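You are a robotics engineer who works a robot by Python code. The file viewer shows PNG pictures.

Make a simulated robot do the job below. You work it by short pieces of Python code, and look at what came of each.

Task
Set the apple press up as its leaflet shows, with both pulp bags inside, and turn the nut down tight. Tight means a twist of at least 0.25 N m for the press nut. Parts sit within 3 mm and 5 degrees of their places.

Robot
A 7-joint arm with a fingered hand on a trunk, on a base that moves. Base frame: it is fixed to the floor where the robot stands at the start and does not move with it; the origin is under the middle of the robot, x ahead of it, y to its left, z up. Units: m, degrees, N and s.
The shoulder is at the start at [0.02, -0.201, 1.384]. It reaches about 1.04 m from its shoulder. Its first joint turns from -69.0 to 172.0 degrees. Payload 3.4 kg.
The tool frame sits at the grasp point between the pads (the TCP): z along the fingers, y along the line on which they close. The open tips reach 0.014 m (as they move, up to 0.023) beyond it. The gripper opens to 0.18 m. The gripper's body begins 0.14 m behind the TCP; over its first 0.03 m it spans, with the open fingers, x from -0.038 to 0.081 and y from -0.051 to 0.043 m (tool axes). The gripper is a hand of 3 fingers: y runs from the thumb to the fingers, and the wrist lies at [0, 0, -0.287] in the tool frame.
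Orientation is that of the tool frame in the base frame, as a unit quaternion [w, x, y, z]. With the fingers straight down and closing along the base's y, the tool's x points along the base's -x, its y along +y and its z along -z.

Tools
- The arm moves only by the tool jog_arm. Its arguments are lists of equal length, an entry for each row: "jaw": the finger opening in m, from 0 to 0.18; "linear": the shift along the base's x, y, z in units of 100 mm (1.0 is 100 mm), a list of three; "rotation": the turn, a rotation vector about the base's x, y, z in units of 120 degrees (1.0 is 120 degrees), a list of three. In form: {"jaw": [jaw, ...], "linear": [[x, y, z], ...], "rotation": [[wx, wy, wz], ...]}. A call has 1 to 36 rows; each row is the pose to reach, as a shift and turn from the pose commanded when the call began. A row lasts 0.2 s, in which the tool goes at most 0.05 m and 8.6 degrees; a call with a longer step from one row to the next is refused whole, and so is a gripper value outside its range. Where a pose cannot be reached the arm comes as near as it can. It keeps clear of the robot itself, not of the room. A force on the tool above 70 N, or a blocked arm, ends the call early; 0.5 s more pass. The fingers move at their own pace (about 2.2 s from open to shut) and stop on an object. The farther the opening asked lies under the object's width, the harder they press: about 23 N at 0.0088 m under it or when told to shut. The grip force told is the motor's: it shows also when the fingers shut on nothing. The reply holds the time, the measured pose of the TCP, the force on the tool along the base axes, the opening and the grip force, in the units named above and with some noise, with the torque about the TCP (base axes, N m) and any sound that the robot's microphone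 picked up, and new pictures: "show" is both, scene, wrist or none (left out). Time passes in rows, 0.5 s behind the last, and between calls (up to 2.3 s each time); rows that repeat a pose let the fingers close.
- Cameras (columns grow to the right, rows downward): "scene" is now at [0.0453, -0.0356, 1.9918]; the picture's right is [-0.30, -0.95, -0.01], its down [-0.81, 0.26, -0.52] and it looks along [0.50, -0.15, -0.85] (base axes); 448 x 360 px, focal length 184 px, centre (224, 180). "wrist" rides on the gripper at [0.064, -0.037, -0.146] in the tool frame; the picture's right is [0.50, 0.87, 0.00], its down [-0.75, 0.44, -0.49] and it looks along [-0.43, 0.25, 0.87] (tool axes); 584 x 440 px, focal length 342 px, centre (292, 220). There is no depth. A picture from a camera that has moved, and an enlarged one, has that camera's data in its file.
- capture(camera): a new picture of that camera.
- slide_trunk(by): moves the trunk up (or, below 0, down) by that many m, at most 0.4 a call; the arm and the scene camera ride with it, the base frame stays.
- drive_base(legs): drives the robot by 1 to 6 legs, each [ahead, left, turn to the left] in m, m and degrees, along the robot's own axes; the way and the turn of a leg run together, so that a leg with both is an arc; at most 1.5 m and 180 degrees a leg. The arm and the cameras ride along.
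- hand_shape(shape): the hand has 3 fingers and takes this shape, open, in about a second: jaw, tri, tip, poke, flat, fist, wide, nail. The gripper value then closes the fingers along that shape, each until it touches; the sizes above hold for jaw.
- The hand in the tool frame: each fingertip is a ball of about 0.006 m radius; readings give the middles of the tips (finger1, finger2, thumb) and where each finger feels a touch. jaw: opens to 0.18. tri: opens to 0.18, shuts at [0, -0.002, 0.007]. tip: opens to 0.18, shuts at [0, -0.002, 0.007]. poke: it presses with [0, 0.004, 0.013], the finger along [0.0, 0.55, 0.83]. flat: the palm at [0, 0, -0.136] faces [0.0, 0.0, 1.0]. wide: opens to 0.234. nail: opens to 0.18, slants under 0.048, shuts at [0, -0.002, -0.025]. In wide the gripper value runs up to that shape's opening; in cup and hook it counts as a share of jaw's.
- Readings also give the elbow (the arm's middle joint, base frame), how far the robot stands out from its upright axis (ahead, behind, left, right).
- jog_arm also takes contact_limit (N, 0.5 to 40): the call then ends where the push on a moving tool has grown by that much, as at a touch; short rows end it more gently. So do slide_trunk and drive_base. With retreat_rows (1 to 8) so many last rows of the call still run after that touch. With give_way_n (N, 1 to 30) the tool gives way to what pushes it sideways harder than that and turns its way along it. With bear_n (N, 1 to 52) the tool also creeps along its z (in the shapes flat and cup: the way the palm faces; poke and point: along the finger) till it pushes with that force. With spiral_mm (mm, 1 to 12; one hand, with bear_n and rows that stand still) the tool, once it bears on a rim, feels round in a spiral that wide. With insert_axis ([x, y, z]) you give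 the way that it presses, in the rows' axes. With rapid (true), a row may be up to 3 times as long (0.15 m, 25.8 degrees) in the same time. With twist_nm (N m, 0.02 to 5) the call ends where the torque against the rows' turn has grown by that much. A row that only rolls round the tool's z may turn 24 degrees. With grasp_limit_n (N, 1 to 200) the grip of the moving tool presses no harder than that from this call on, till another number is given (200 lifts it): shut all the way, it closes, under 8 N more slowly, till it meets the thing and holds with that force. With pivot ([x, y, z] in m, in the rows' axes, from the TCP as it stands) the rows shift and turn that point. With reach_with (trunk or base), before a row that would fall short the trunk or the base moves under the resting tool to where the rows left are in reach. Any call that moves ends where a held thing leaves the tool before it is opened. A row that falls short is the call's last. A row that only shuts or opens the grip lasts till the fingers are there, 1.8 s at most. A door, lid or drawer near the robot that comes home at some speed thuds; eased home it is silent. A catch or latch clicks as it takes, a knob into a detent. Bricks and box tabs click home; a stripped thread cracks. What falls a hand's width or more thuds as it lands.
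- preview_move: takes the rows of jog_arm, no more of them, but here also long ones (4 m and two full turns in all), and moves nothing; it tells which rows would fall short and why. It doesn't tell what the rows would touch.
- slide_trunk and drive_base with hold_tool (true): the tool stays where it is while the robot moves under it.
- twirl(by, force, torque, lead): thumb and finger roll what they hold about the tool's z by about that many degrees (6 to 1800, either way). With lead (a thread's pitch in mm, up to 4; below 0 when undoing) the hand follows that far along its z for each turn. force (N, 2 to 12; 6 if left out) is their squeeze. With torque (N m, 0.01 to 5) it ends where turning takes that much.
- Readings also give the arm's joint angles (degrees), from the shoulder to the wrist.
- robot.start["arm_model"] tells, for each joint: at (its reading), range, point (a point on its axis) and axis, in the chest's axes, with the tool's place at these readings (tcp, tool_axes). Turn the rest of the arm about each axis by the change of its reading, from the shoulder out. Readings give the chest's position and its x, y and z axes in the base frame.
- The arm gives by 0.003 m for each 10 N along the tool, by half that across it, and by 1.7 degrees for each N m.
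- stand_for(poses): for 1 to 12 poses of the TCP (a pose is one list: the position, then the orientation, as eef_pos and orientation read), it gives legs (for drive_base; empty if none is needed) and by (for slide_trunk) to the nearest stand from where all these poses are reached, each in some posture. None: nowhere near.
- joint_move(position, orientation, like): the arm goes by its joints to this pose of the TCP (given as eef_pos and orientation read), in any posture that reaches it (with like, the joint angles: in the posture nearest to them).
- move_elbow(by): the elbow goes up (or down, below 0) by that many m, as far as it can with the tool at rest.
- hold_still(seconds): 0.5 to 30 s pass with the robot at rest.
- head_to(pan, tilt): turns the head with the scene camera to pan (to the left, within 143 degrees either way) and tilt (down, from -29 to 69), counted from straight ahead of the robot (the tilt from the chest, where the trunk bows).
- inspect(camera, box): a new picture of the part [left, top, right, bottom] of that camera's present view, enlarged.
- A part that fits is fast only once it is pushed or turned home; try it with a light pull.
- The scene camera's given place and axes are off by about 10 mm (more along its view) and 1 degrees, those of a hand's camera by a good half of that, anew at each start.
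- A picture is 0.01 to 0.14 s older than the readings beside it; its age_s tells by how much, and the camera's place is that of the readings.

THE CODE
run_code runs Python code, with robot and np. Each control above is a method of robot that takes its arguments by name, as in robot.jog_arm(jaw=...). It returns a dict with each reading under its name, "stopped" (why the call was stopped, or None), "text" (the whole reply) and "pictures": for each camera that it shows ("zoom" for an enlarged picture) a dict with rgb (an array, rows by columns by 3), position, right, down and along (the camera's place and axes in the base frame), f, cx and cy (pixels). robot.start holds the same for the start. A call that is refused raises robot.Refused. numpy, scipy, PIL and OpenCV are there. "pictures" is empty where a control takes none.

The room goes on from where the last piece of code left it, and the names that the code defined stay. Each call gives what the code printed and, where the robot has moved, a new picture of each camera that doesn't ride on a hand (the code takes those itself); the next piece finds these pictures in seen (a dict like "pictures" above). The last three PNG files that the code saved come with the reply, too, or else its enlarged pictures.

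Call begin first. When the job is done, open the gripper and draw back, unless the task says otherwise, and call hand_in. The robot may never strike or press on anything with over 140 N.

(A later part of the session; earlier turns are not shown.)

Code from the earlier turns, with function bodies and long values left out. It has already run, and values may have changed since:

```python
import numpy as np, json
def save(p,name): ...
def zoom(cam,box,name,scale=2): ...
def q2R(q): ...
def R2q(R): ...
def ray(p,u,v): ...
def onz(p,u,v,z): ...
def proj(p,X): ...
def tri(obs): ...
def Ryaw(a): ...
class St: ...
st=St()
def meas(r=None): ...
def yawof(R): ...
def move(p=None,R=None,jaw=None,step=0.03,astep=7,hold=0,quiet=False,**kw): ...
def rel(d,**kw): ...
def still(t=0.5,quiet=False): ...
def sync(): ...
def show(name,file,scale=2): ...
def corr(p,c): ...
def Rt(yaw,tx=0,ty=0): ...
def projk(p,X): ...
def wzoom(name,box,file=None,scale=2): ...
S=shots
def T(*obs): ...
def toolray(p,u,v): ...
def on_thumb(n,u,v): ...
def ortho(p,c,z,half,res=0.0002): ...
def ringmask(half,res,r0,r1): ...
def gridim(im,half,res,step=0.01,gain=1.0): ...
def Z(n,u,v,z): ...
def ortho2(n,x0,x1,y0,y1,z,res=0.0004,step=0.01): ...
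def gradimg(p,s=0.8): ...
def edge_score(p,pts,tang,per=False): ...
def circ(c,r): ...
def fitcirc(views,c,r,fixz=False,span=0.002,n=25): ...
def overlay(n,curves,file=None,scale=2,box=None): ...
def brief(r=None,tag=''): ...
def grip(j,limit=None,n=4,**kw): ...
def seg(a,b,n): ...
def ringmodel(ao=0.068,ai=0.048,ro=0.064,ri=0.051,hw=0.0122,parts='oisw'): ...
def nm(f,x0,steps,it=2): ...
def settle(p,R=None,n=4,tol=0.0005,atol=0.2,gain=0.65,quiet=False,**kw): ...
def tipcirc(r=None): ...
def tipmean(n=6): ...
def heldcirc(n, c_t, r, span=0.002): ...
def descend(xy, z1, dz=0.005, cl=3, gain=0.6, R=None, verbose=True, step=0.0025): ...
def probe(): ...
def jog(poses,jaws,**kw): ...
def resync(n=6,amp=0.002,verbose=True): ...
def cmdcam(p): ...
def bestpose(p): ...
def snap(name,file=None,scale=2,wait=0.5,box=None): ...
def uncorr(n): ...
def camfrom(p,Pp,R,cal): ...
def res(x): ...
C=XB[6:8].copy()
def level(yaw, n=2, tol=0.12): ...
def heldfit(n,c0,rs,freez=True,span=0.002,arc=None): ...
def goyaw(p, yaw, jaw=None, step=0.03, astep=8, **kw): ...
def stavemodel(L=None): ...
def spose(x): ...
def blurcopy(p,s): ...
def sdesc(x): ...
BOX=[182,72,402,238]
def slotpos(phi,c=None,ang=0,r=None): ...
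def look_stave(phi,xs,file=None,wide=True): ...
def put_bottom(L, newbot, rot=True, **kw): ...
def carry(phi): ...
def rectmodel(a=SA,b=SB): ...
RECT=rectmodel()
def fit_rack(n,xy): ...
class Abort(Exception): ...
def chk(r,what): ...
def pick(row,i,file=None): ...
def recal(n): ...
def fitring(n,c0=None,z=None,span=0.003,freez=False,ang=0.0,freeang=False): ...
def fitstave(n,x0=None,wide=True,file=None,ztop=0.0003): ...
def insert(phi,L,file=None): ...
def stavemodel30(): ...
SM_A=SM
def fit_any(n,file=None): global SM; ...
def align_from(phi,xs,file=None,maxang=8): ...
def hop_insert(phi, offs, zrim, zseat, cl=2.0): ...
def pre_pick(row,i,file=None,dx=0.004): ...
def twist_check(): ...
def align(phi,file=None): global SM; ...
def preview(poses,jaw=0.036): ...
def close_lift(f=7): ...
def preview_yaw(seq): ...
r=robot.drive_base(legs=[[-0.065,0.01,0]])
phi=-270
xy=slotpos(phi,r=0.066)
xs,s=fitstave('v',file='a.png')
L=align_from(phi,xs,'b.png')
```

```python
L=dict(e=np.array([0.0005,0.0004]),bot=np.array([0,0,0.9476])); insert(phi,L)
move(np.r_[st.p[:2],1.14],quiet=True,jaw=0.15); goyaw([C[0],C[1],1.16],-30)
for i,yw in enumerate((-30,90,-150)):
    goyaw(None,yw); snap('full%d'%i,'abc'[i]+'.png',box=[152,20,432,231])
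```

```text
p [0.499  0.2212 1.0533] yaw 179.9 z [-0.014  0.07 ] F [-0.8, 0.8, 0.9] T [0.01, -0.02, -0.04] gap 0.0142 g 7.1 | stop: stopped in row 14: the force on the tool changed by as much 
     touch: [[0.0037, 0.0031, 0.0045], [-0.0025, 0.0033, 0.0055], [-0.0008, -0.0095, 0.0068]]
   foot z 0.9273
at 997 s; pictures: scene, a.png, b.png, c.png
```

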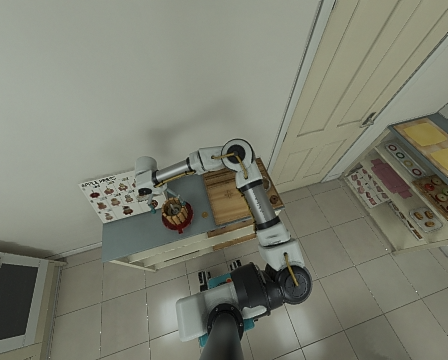

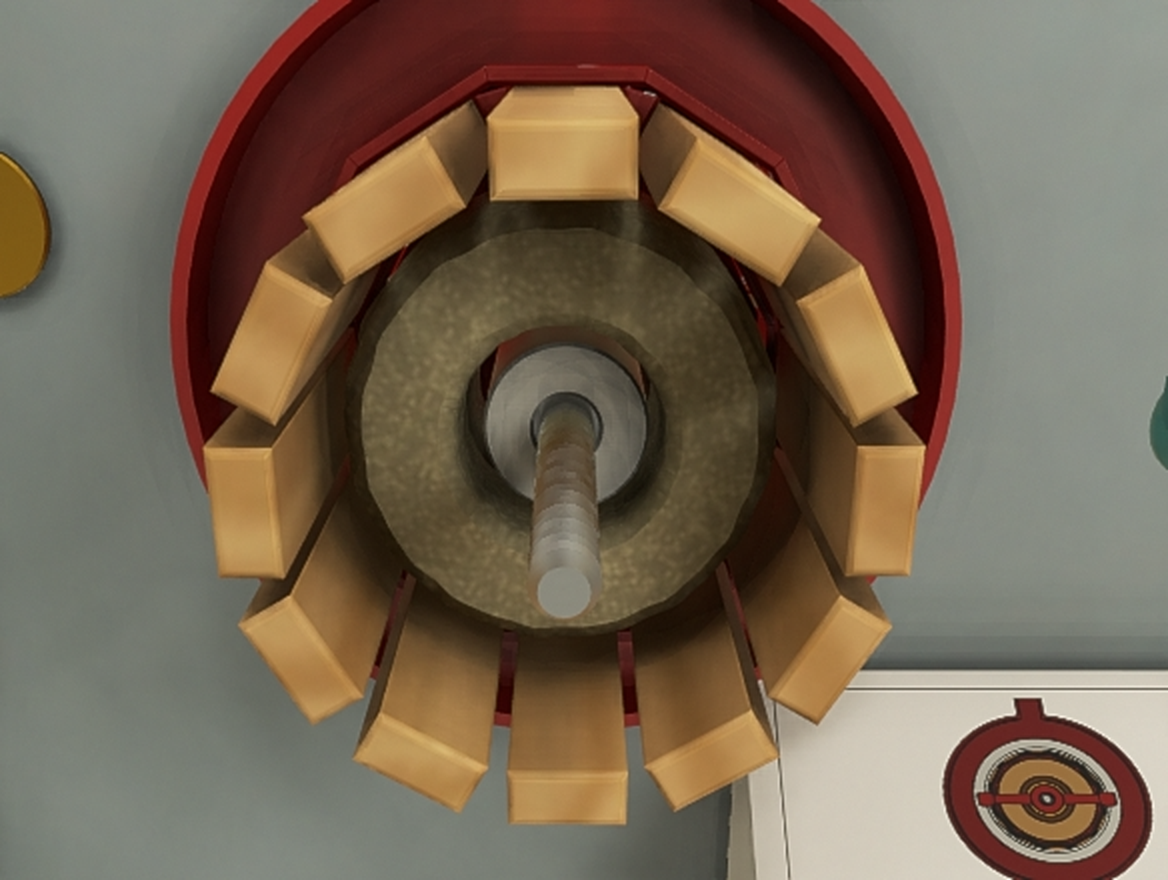

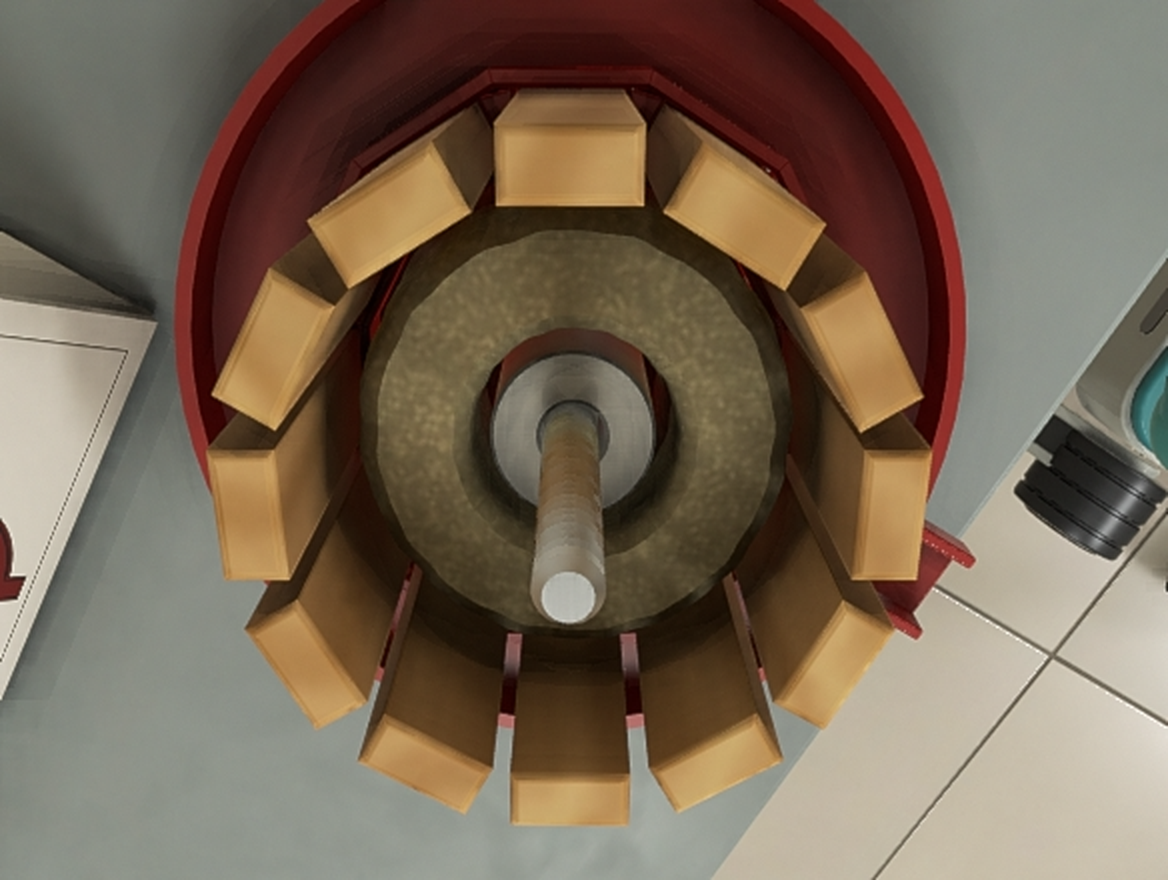

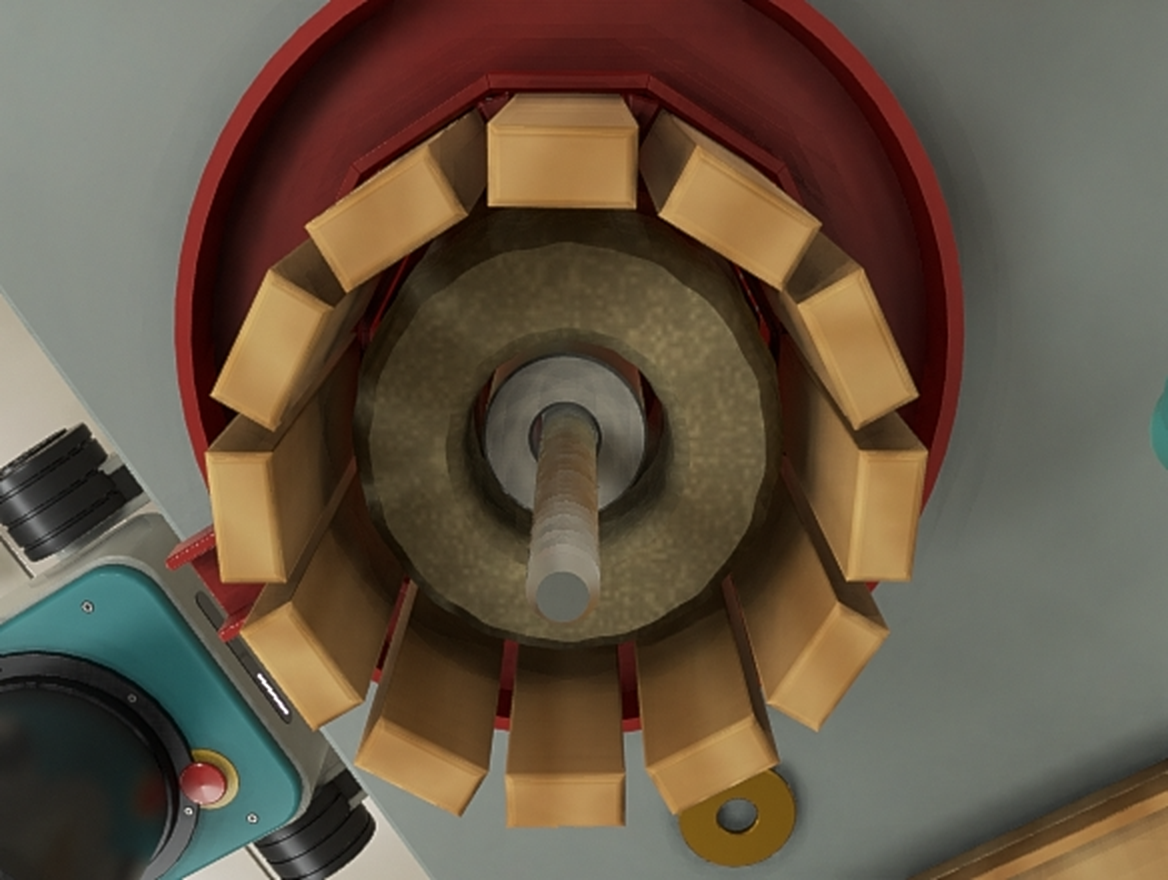

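```python
def toprect(phi):
    Rr=Ryaw(phi+90); return Rr.apply(RECT[0])+np.r_[slotpos(phi,[0,0]),0],Rr.apply(RECT[1])
TM=(np.vstack([toprect(p)[0] for p in range(0,360,30)]),np.vstack([toprect(p)[1] for p in range(0,360,30)]))
def fittops(n,z=1.0505,freez=False,span=0.003):
    f=lambda x:-edge_score(S[n],TM[0]+[x[0],x[1],x[2] if freez else z],TM[1])
    g=np.arange(-span,span+1e-9,0.0004); x0=min(([C[0]+a,C[1]+b,z] for a in g for b in g),key=f)
    x,s=nm(f,x0,[.0003,.0003,.001],1)
    if not freez:x[2]=z
    return x,s
cs={}
for i in range(3):
    n='full%d'%i; cs[n]=fittops(n,freez=True)[0]; print(cs[n],fitring(n))
for ph in range(0,360,30):
    pts,tg=toprect(ph); f=lambda x:-sum(edge_score(S[n],pts+cs[n]+x,tg) for n in cs)
    x,s=nm(f,[0,0,0],[.0004,.0004,.0008],1); print(ph,np.round(x*1000,1),round(s,1))
```

```text
[0.4984 0.1661 1.052 ] (array([0.4986, 0.1661, 0.    ]), np.float64(2.790591968389534))
[0.4975 0.1663 1.0522] (array([0.4973, 0.1666, 0.    ]), np.float64(2.5745256299301937))
[0.4983 0.1657 1.052 ] (array([0.4982, 0.1656, 0.    ]), np.float64(2.5504651831588743))
0 [0.3 0.3 0. ] 17.9
30 [-0.1 -0.1  0.2] 16.8
60 [-0.1  0.1  0.1] 16.9
90 [-0.3 -0.2 -0.2] 17.1
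120 [ 0.  -0.  -0.1] 18.5
150 [ 0.2 -0.2  0. ] 16.8
180 [ 0.  -0.   0.4] 17.0
210 [-0.  -0.4  0.1] 17.8
240 [-0.1  0.2  0. ] 18.1
270 [ 0.1  0.2 -0. ] 17.1
300 [-0.2 -0.1 -0.2] 16.8
330 [ 0.3  0.2 -0. ] 17.1
at 997 s; pictures: none, as the robot has not moved
```

```python
goyaw([0.46,0.0,1.16],-60,jaw=0.06); goyaw([0.4442,-0.363,1.05],0); move([0.4442,-0.363,0.96],quiet=True,step=0.015); level(0); snap('pl',box=[152,80,432,291])
xh=fitcirc(['pl'],[0.4442,-0.363,0.9197],0.0197,True); xp=fitcirc(['pl'],[0.4442,-0.363,0.9044],0.0466,True); print(xh,xp,S['pl']['tcp'][0],st.p)
overlay('pl',[circ(xh[:3],xh[3]),circ(xp[:3],xp[3]),circ([xp[0],xp[1],0.8924],xp[3])],'a.png')
```

```text
[ 0.4442 -0.3644  0.9197  0.0199] [ 0.4441 -0.3645  0.9044  0.0467] [ 0.445  -0.363   0.9588] [ 0.4442 -0.363   0.96  ]
at 1007 s; pictures: scene, a.png
```

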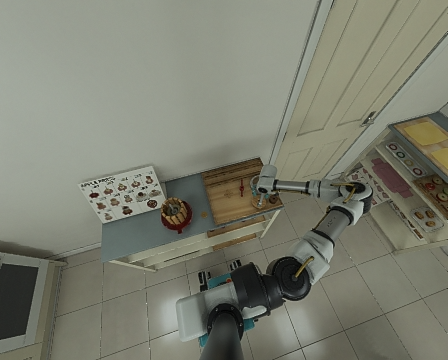

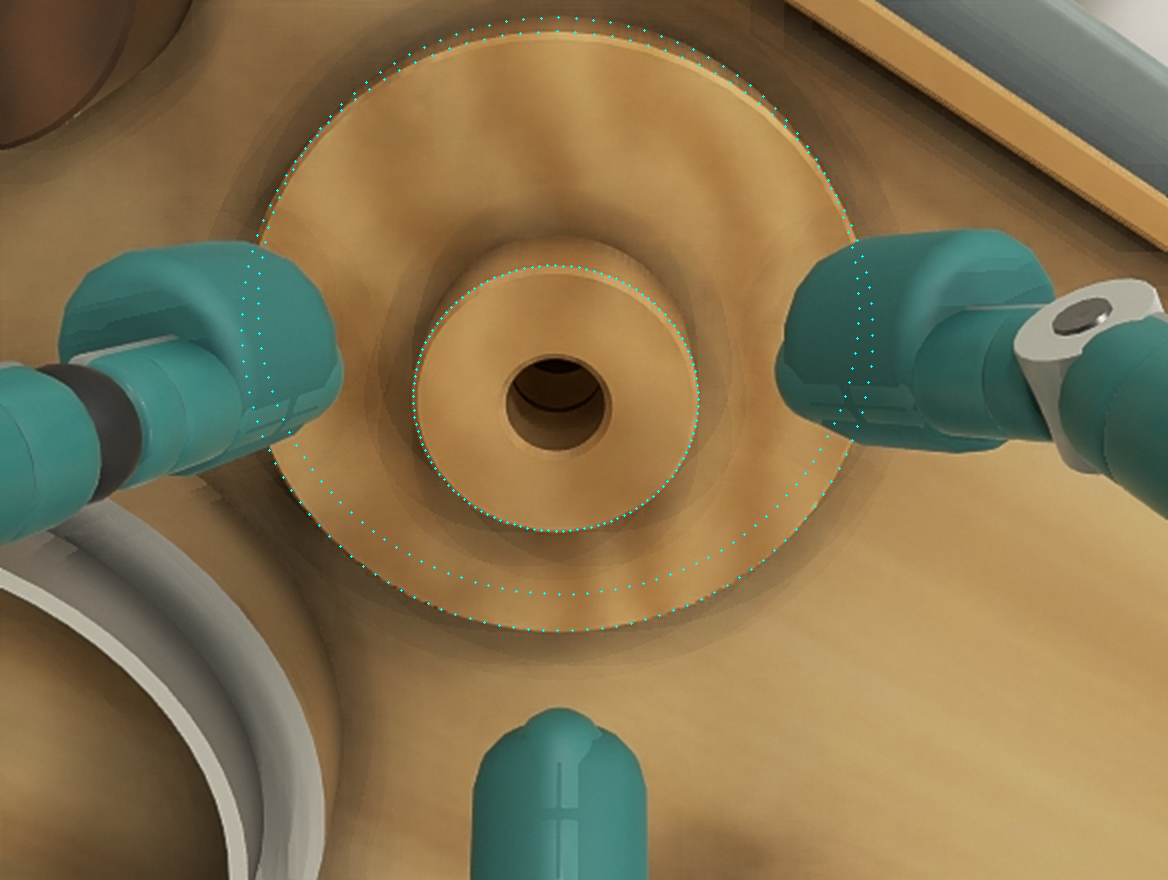

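```python
Pp=S['pl']['tcp'][0]
r=move(np.r_[st.p[:2]+xh[:2]-Pp[:2],0.93],step=0.005,jaw=0.052,contact_limit=3,quiet=True)
r=move(np.r_[st.p[:2],0.917],step=0.0015,contact_limit=2); ztouch=st.p[2]
rel([0,0,0.002],quiet=True); zpl=st.p[2]
grip(0.0,10); still()
rel([0,0,0.03],step=0.006); still(1); snap('plh','a.png',box=[152,80,432,291])
print(heldfit('plh',[0,0,0.001],[0.0199]),heldfit('plh',[0,0,0.016],[0.0467]))
```

```text
p [ 0.4441 -0.3654  0.9185] yaw 0.2 z [0.004 0.   ] F [0.0, 0.2, 0.8] T [-0.01, 0.04, 0.02] gap 0.0522 g 0.1 | stop: stopped in row 9: the force on the tool changed by as much a
     touch: [[0.0281, 0.0162, 0.0136], -, -]
 p [ 0.4436 -0.3648  0.9194] yaw 0.2 z [0.006 0.   ] F [0.18, -0.09, -0.13] T [-0.04, 0.0, -0.01] gap 0.0343 g 6.9 | stop: 
     touch: [[0.0148, 0.0086, 0.0069], [-0.0185, 0.0112, 0.0076], [-0.0011, -0.0178, 0.0067]]
   tips [[0.0188, 0.011, 0.0071], [-0.0215, 0.0111, 0.0068], [0.0003, -0.0225, 0.007]]
 p [ 0.4436 -0.3648  0.9194] yaw 0.2 z [0.006 0.   ] F [0.12, -0.03, 0.05] T [0.03, 0.03, -0.01] gap 0.0355 g 8.2 | stop: 
     touch: [[0.0149, 0.0099, 0.007], [-0.0172, 0.011, 0.0074], [-0.0002, -0.018, 0.0066]]
 p [ 0.4453 -0.3652  0.9495] yaw 0.2 z [ 0.006 -0.002] F [-0.2, 0.1, -1.3] T [0.02, -0.01, -0.03] gap 0.0341 g 10.0 | stop: 
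     touch: [[0.0147, 0.0104, 0.0071], [-0.0179, 0.011, 0.0068], [-0.0013, -0.018, 0.007]]
 p [ 0.4452 -0.3651  0.9495] yaw 0.2 z [ 0.006 -0.002] F [-0.01, -0.03, -0.97] T [0.0, -0.02, 0.01] gap 0.034 g 9.6 | stop: 
     touch: [[0.0155, 0.0102, 0.0062], [-0.0173, 0.0108, 0.0062], [-0.0008, -0.0179, 0.0074]]
(array([-0.0014,  0.0019,  0.0012]), np.float64(3.8215524827150404)) (array([-0.0021,  0.0023,  0.0182]), np.float64(2.8439289344151315))
at 1018 s; pictures: scene, a.png
```

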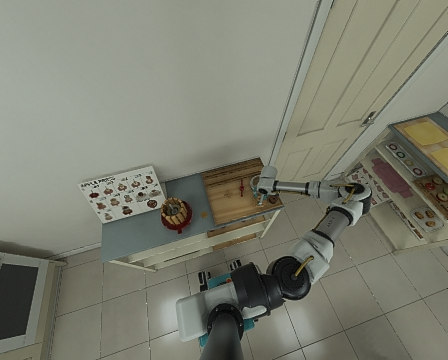

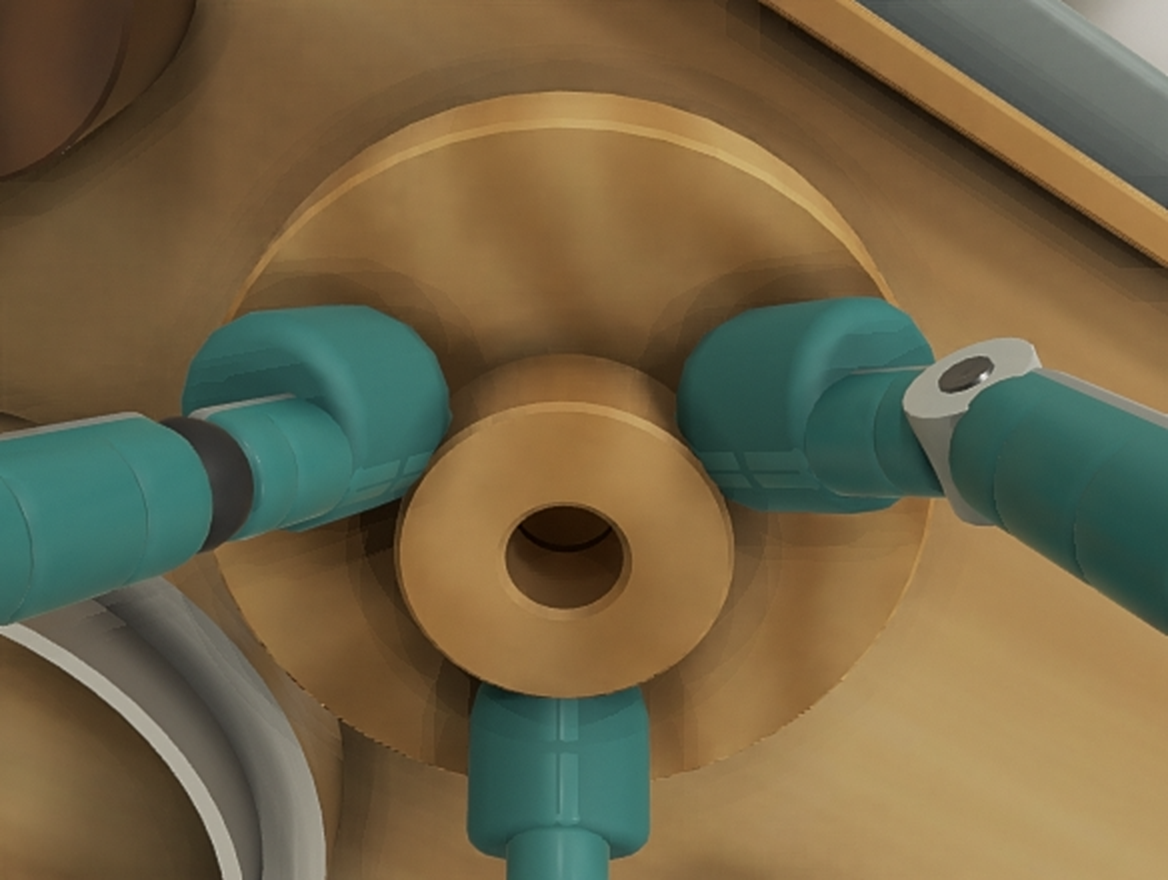

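```python
BOX2=[152,30,432,241]
def fitpress(n,span=0.003,ring=True):
    f=lambda x:-(edge_score(S[n],TM[0]+[x[0],x[1],1.052],TM[1]))
    g=np.arange(-span,span+1e-9,0.0004); x0=min(([C[0]+a,C[1]+b] for a in g for b in g),key=f)
    return nm(f,x0,[.0003,.0003],1)
def look_plate(file=None):
    snap('q',box=BOX2); c,s=fitpress('q'); Pp,R=S['q']['tcp']
    h,sh=heldfit('q',[-0.0014,0.0019,0.001],[0.0199],False); d,sd=heldfit('q',[-0.0014,0.0019,0.0165],[0.0467],False)
    H=Pp+R.apply(h);D=Pp+R.apply(d); print('axis',c,round(s,1),'ring',fitring('q')[0][:2],'hub',H,'disc',D,'tilt',np.round(R.apply([0,0,1])[:2],3))
    if file: overlay('q',[TM[0]+[c[0],c[1],1.052],Pp+R.apply(circ(h,0.0199)),Pp+R.apply(circ(d,0.0467))],file)
    return c-(H[:2]+D[:2])/2
move([0.4442,-0.363,1.1],step=0.02,quiet=True); goyaw([0.48,-0.05,1.15],15); goyaw([C[0],C[1],1.15],15,step=0.02); move([C[0],C[1],1.133],quiet=True,step=0.005); level(15)
e=look_plate('a.png'); print(e)
rel(np.r_[0.9*e,-0.003],quiet=True); e=look_plate('b.png'); print(e)
```

```text
axis [0.4978 0.1661] 3.2 ring [0.4982 0.1664] hub [0.4996 0.1672 1.1318] disc [0.5    0.1677 1.1163] tilt [-0.001  0.004]
[-0.002  -0.0013]
axis [0.4983 0.1664] 3.1 ring [0.4984 0.1665] hub [0.4983 0.1673 1.1289] disc [0.4988 0.1678 1.1134] tilt [-0.001  0.004]
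[-0.0003 -0.0011]
at 1030 s; pictures: scene, a.png, b.png
```

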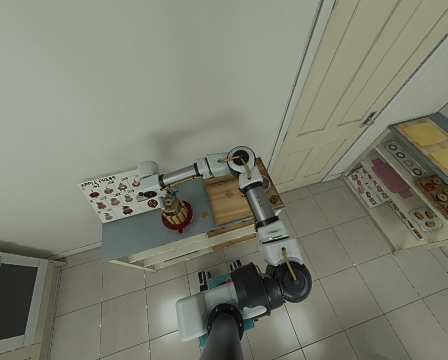

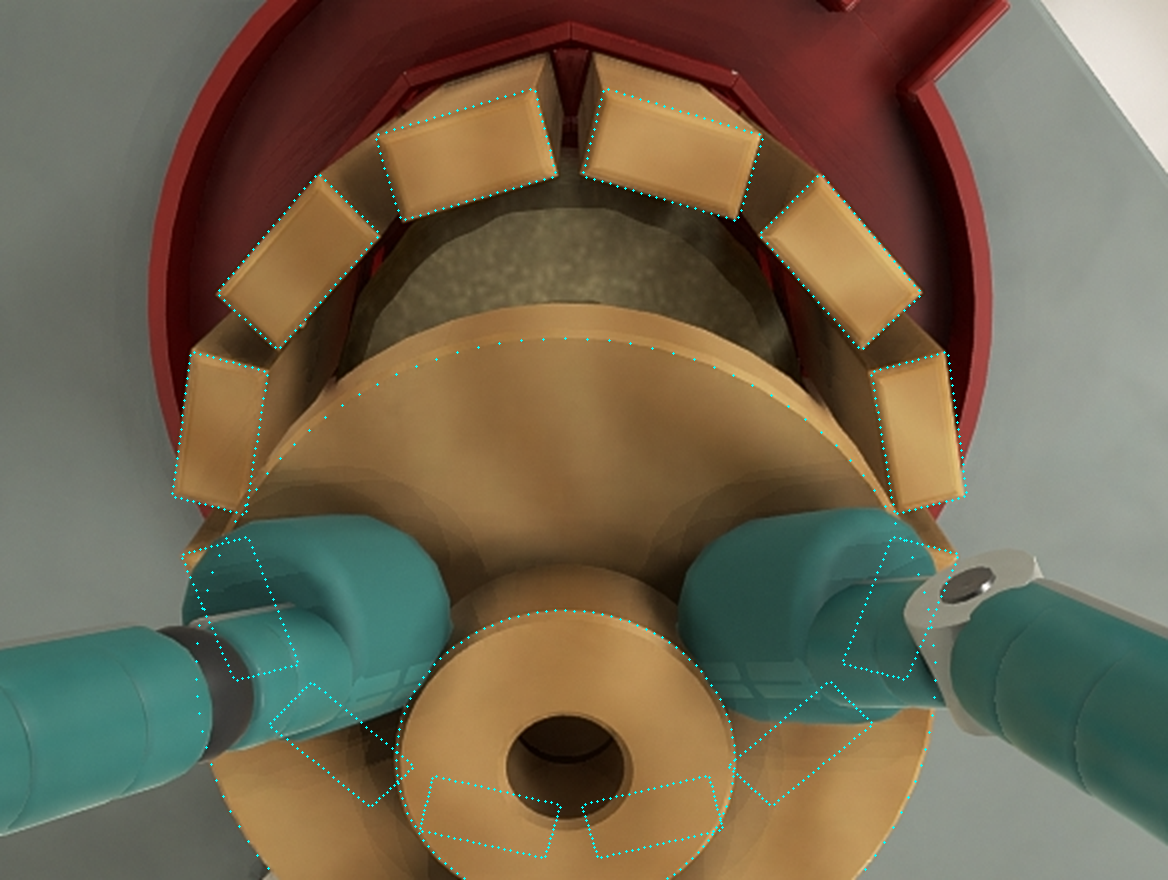

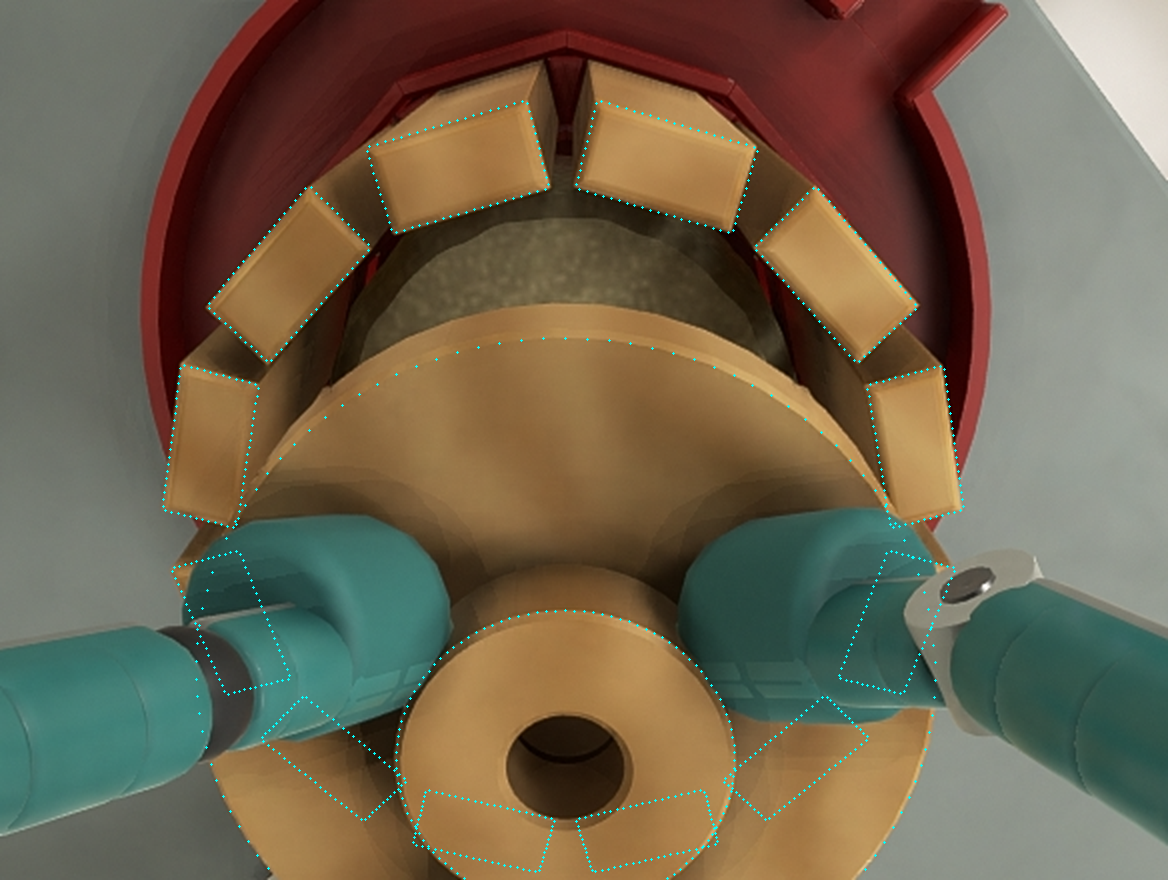

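```python
rel(np.r_[0.8*e,-0.002],quiet=True)
r=move(np.r_[st.p[:2],1.085],step=0.002,contact_limit=2.5); e=look_plate('a.png'); print(e)
if not r['stopped']:
    r=move(np.r_[st.p[:2],1.030],step=0.002,contact_limit=2.5); still(); snap('q2','b.png')
```

```text
p [0.4969 0.165  1.0846] yaw 14.9 z [-0.001  0.004] F [0.6, 0.4, -1.3] T [-0.03, 0.04, 0.0] gap 0.0346 g 10.0 | stop: 
     touch: [[0.0149, 0.0102, 0.0075], [-0.0183, 0.0119, 0.0077], [-0.0013, -0.0164, 0.0059]]
axis [0.4984 0.1659] 2.4 ring [0.4986 0.1659] hub [0.4984 0.1666 1.0837] disc [0.4988 0.1671 1.0682] tilt [-0.001  0.003]
[-0.0002 -0.0009]
 p [0.4967 0.1646 1.0362] yaw 14.9 z [-0.001  0.004] F [-0.4, -0.9, 0.9] T [0.0, 0.01, 0.0] gap 0.0346 g 10.3 | stop: stopped in row 28: the force on the tool changed by as much 
     touch: [[0.015, 0.0109, 0.0075], [-0.0174, 0.0113, 0.0073], [-0.0016, -0.0182, 0.0054]]
 p [0.4968 0.1647 1.0362] yaw 14.9 z [-0.001  0.004] F [-0.32, -0.5, 0.4] T [0.01, -0.03, 0.0] gap 0.0346 g 9.9 | stop: 
     touch: [[0.015, 0.0108, 0.0075], [-0.0177, 0.0101, 0.0072], [-0.0013, -0.0176, 0.0064]]
at 1043 s; pictures: scene, a.png, b.png
```

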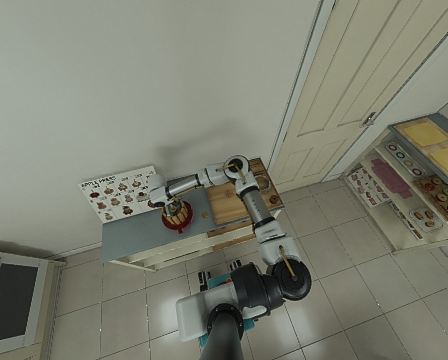

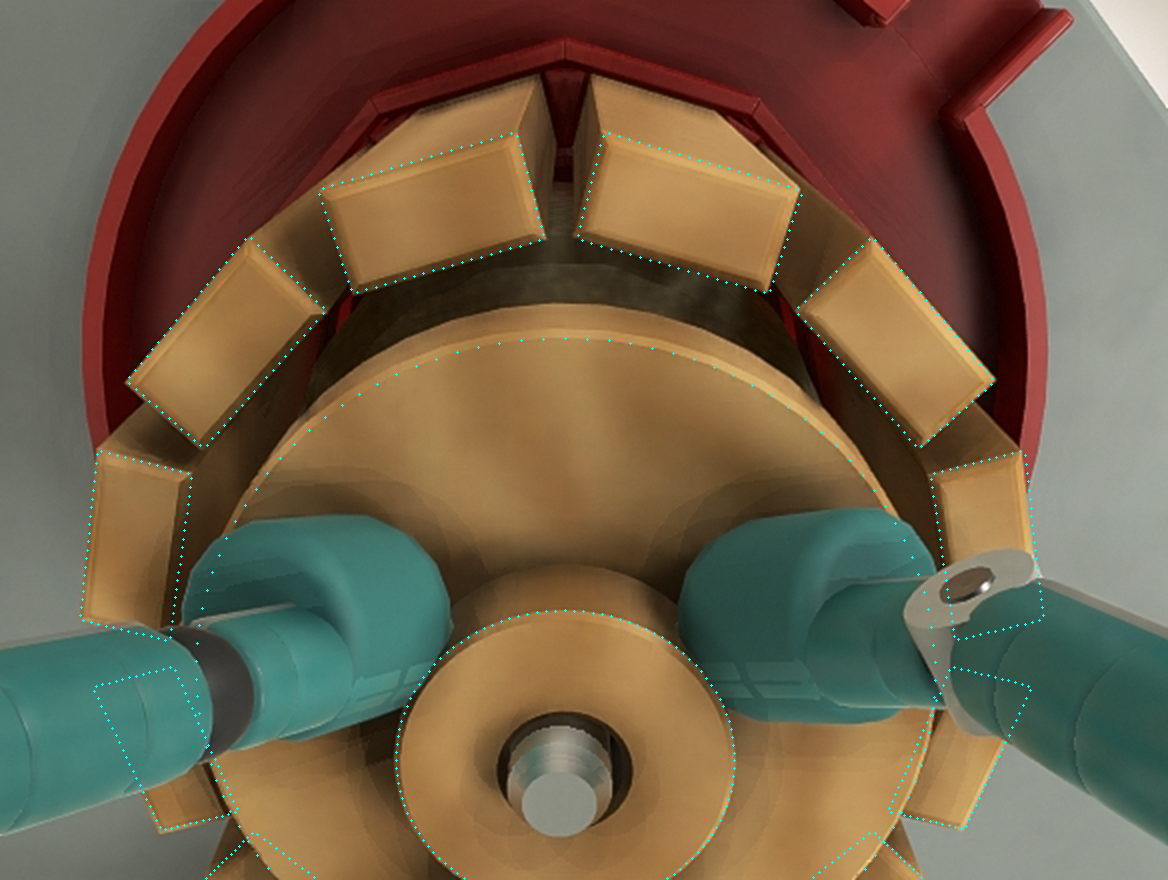

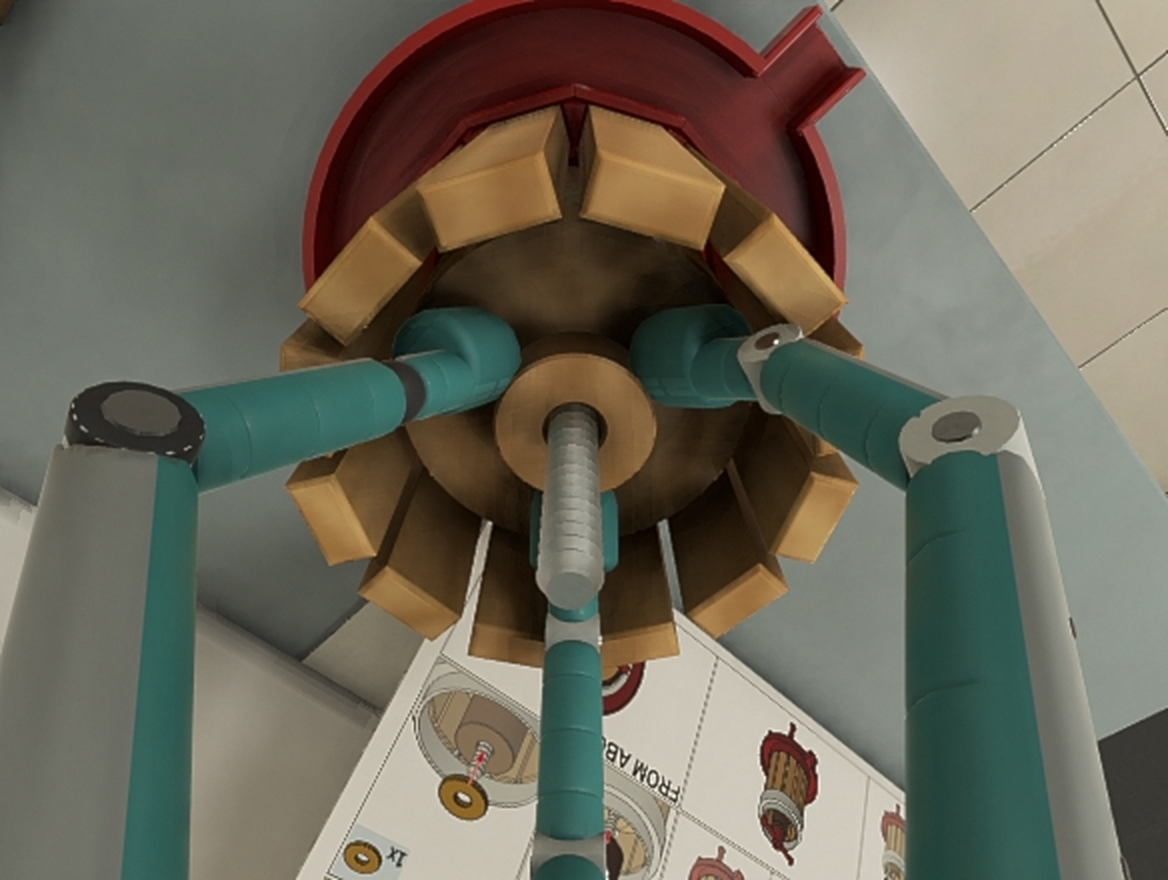

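```python
move(jaw=0.044,hold=2); r=rel([0,0,0.04],step=0.004,contact_limit=3); move(np.r_[st.p[:2],1.15],jaw=0.1,quiet=True)
snap('q3','a.png',box=[152,20,432,231]); c,s=fitpress('q3'); print(c,s)
for z in (1.034,1.036): print(fitcirc(['q3'],[c[0],c[1],z],0.0199,True))
goyaw([0.5,-0.1,1.16],0,jaw=0.15); goyaw([0.564,-0.42,1.08],0); move([0.564,-0.42,0.99],quiet=True); level(0); snap('hp','b.png',box=[132,40,452,281])
```

```text
p [0.497  0.1648 1.036 ] yaw 14.9 z [-0.001  0.004] F [-0.28, 0.05, 0.15] T [-0.04, 0.04, 0.03] gap 0.0444 g 0.1 | stop: 
 p [0.4972 0.1632 1.0758] yaw 14.9 z [-0.003 -0.004] F [1.2, -0.8, 0.4] T [-0.03, -0.02, -0.04] gap 0.0447 g 0.0 | stop: 
[0.4981 0.1659] 5.880050255826724
[0.4981 0.1666 1.034  0.02  ]
[0.4977 0.1662 1.036  0.0198]
at 1058 s; pictures: scene, a.png, b.png
```

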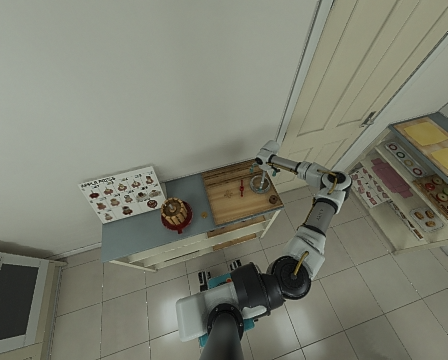

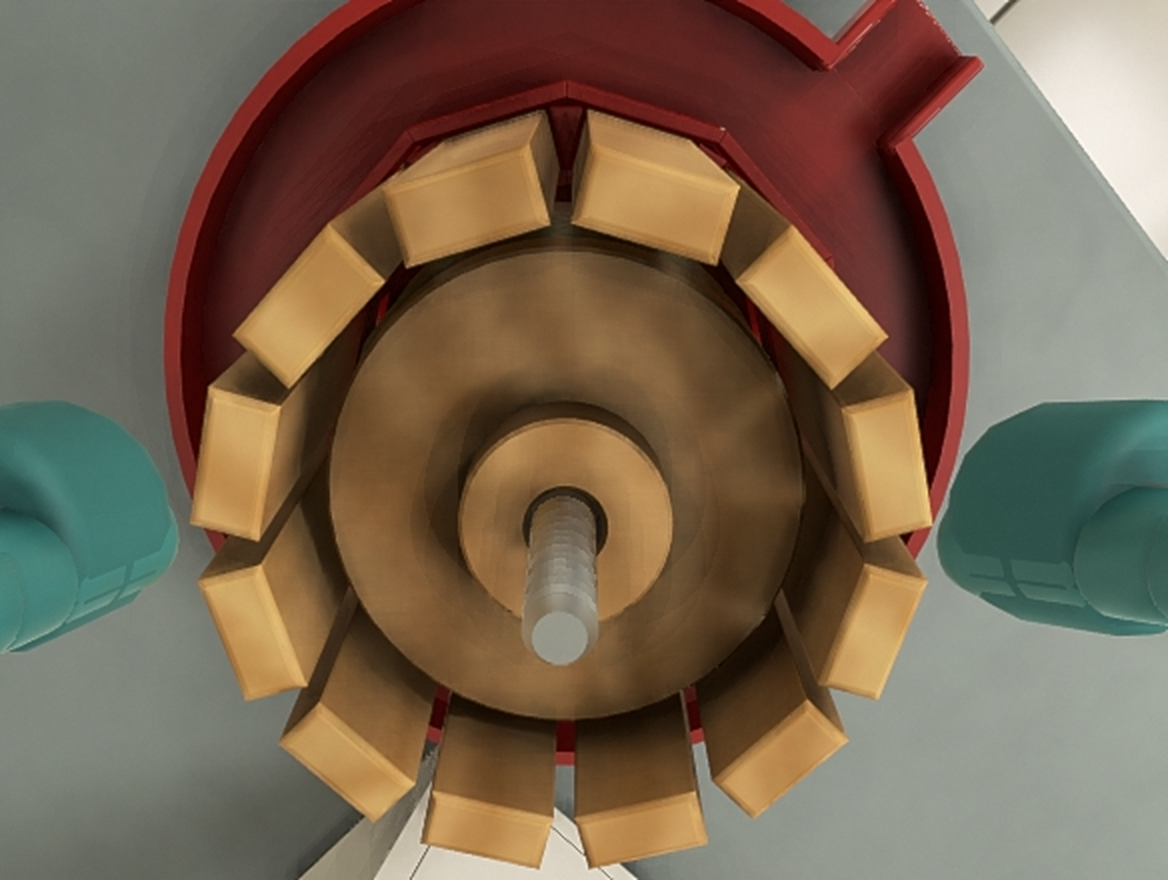

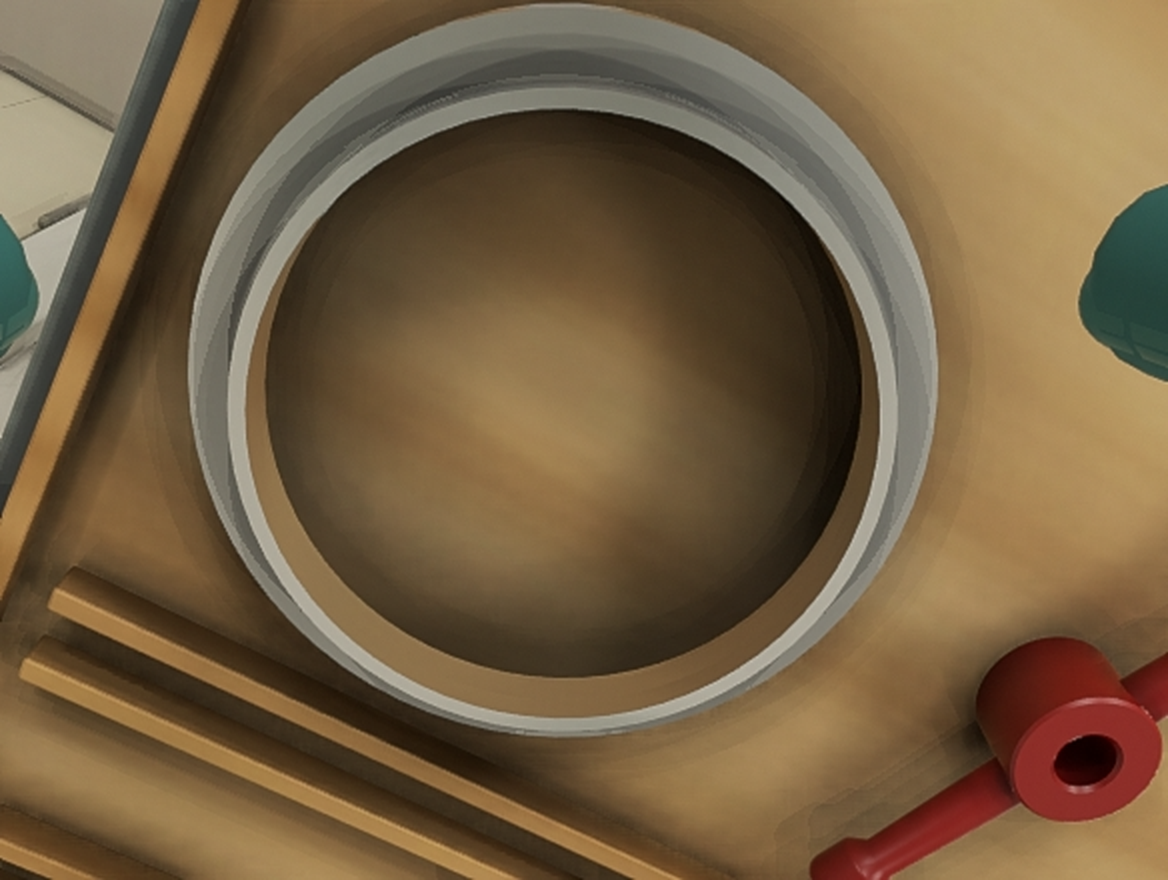

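```python
xi=fitcirc(['hp'],[0.564,-0.4197,0.9242],0.0555,True); xo=fitcirc(['hp'],[0.564,-0.4197,0.9109],0.0695,True); xl=fitcirc(['hp'],[0.564,-0.4197,0.9242],0.0587,True,span=0.001); print(xi,xo,xl)
goyaw([0.564,-0.42,0.97],60,jaw=0.156); level(60); snap('hp2','a.png'); xi2=fitcirc(['hp2'],[0.564,-0.4197,0.9242],0.0555,True); Pp=S['hp2']['tcp'][0]; print(xi2,Pp,st.p)
r=move(np.r_[st.p[:2]+xi2[:2]-Pp[:2],0.9105],step=0.004,contact_limit=3)
if not r['stopped']:
    grip(0.1,14); still(); zhp=st.p[2]
    rel([0,0,0.03],step=0.006); still(1); snap('hph','b.png')
```

```text
[ 0.5648 -0.4206  0.9242  0.0559] [ 0.5647 -0.4207  0.9109  0.0693] [ 0.5648 -0.4206  0.9242  0.059 ]
[ 0.5656 -0.4203  0.9242  0.0558] [ 0.565  -0.4196  0.9695] [ 0.564 -0.42   0.97 ]
 p [ 0.5656 -0.4213  0.9114] yaw 60.0 z [0.001 0.003] F [-0.6, -0.1, -0.6] T [-0.01, -0.02, 0.02] gap 0.1559 g 0.1 | stop: 
 p [ 0.5653 -0.421   0.911 ] yaw 60.0 z [0.001 0.003] F [0.11, 0.11, 0.03] T [0.0, 0.01, 0.03] gap 0.1308 g 14.2 | stop: 
     touch: [[0.0597, 0.0354, 0.0072], [-0.0604, 0.0356, 0.0075], [-0.001, -0.0682, 0.0054]]
   tips [[0.0634, 0.0373, 0.0074], [-0.0626, 0.0363, 0.0075], [0.0005, -0.0707, 0.0078]]
 p [ 0.5653 -0.421   0.911 ] yaw 60.0 z [0.001 0.003] F [0.12, -0.61, 0.22] T [0.02, 0.06, 0.0] gap 0.1309 g 14.0 | stop: 
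     touch: [[0.0602, 0.035, 0.0064], [-0.0601, 0.0355, 0.0076], [0.0001, -0.0674, 0.0057]]
 p [ 0.5656 -0.4211  0.9401] yaw 60.0 z [0.001 0.003] F [0.0, -0.4, -2.2] T [0.01, -0.02, -0.01] gap 0.1309 g 13.8 | stop: 
     touch: [[0.06, 0.0351, 0.0065], [-0.0596, 0.0366, 0.0069], [0.0002, -0.0688, 0.0057]]
 p [ 0.5657 -0.4212  0.9404] yaw 60.0 z [0.001 0.003] F [0.07, 0.11, -1.49] T [0.0, -0.01, 0.02] gap 0.1309 g 14.1 | stop: 
     touch: [[0.0598, 0.0344, 0.0069], [-0.0598, 0.0358, 0.0072], [0.0004, -0.067, 0.0055]]
at 1072 s; pictures: scene, a.png, b.png
```

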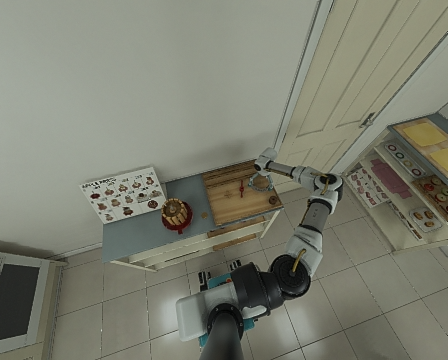

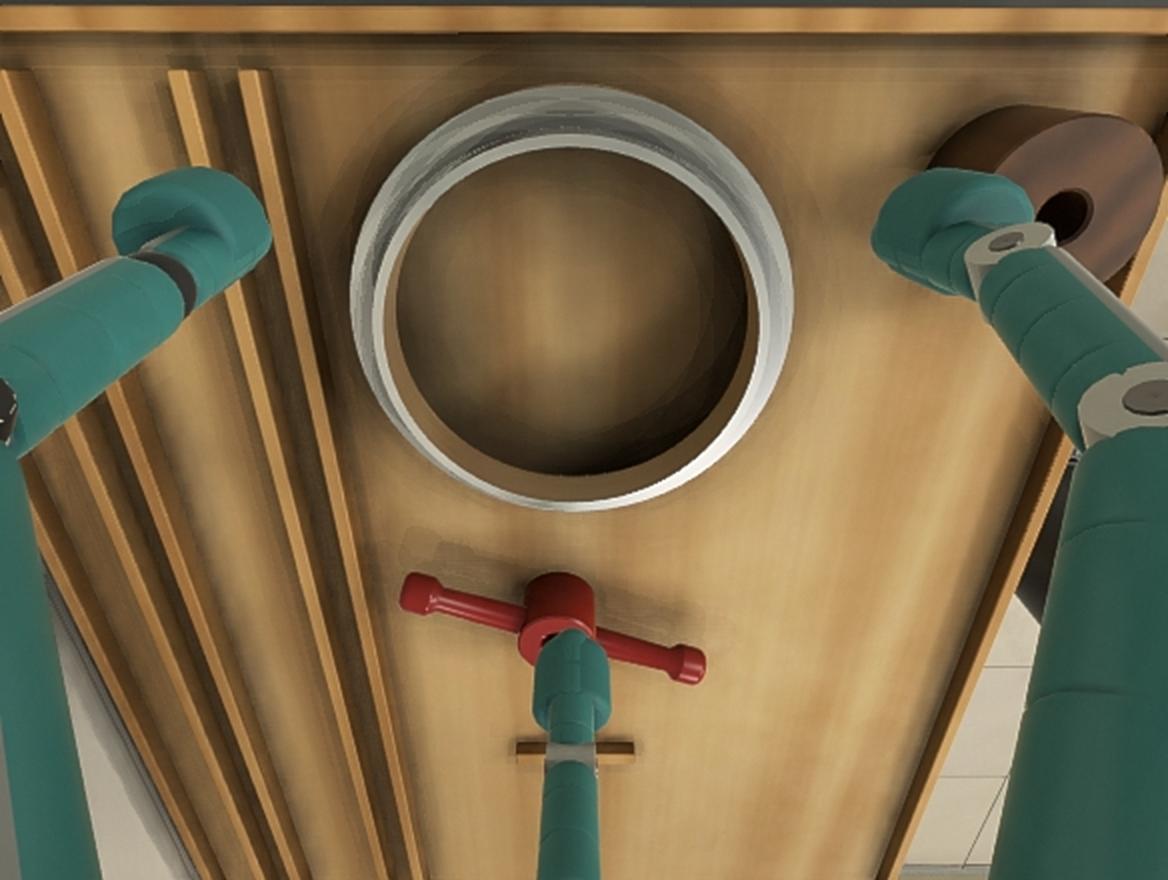

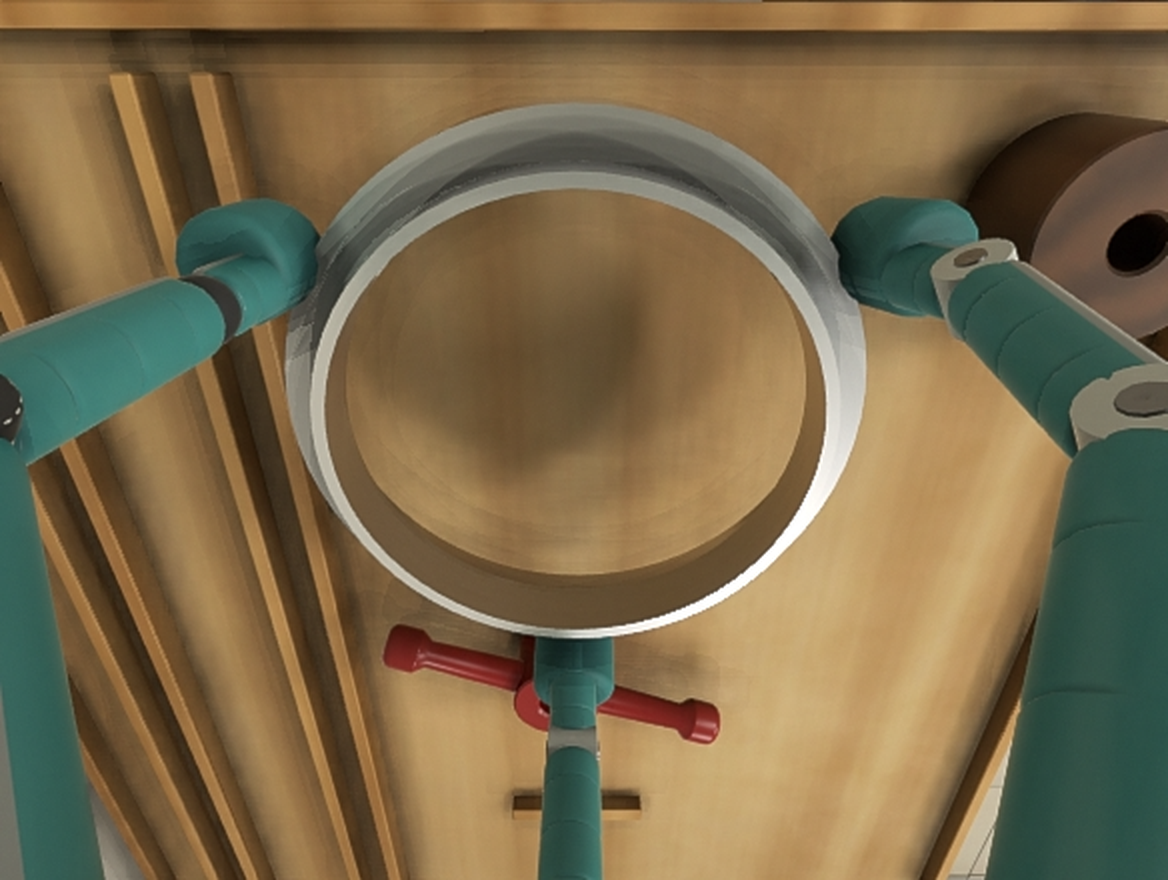

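```python
print(heldfit('hph',[0,0.001,-0.0135],[0.0559,0.059]),heldfit('hph',[0,0.001,0],[0.0693]))
BOX3=[132,40,452,321]
def look_hoop(file=None):
    snap('q',box=BOX3); Pp,R=S['q']['tcp']; c,s=fitpress('q'); cr,sr=fitring('q')
    h,sh=heldfit('q',[0,0.0015,-0.0135],[0.0559,0.059]); d,sd=heldfit('q',[0,0.0015,0.0],[0.0693],False)
    H=Pp+R.apply(h);D=Pp+R.apply(d); print('axis',c,round(s,1),'ring',cr[:2],round(sr,1),'lip',H,'band',D,'tilt',np.round(R.apply([0,0,1])[:2],3))
    if file: overlay('q',[TM[0]+[c[0],c[1],1.052],Pp+R.apply(circ(h,0.0559)),Pp+R.apply(circ(d,0.0693))],file)
    return c-(H[:2]+D[:2])/2
move([0.564,-0.42,1.1],step=0.02,quiet=True); goyaw([0.5,-0.08,1.15],60); goyaw([C[0],C[1],1.15],60,step=0.02); move([C[0],C[1],1.10],quiet=True,step=0.006); level(60)
e=look_hoop('a.png'); print(e)
rel(np.r_[0.9*e,-0.018],quiet=True,step=0.004,contact_limit=2.5); e=look_hoop('b.png'); print(e)
```

```text
(array([ 0.0008,  0.0011, -0.0128]), np.float64(14.948060094956046)) (array([0.0009, 0.001 , 0.0007]), np.float64(5.746236398866584))
axis [0.4977 0.1669] 3.6 ring [0.4977 0.1666] 2.0 lip [0.4969 0.1664 1.1125] band [0.497  0.1661 1.0997] tilt [0.001 0.001]
[0.0008 0.0007]
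axis [0.4986 0.1667] 4.2 ring [0.4986 0.1666] 1.9 lip [0.498  0.1664 1.0947] band [0.4981 0.1661 1.082 ] tilt [0.001 0.001]
[0.0006 0.0005]
at 1087 s; pictures: scene, a.png, b.png
```

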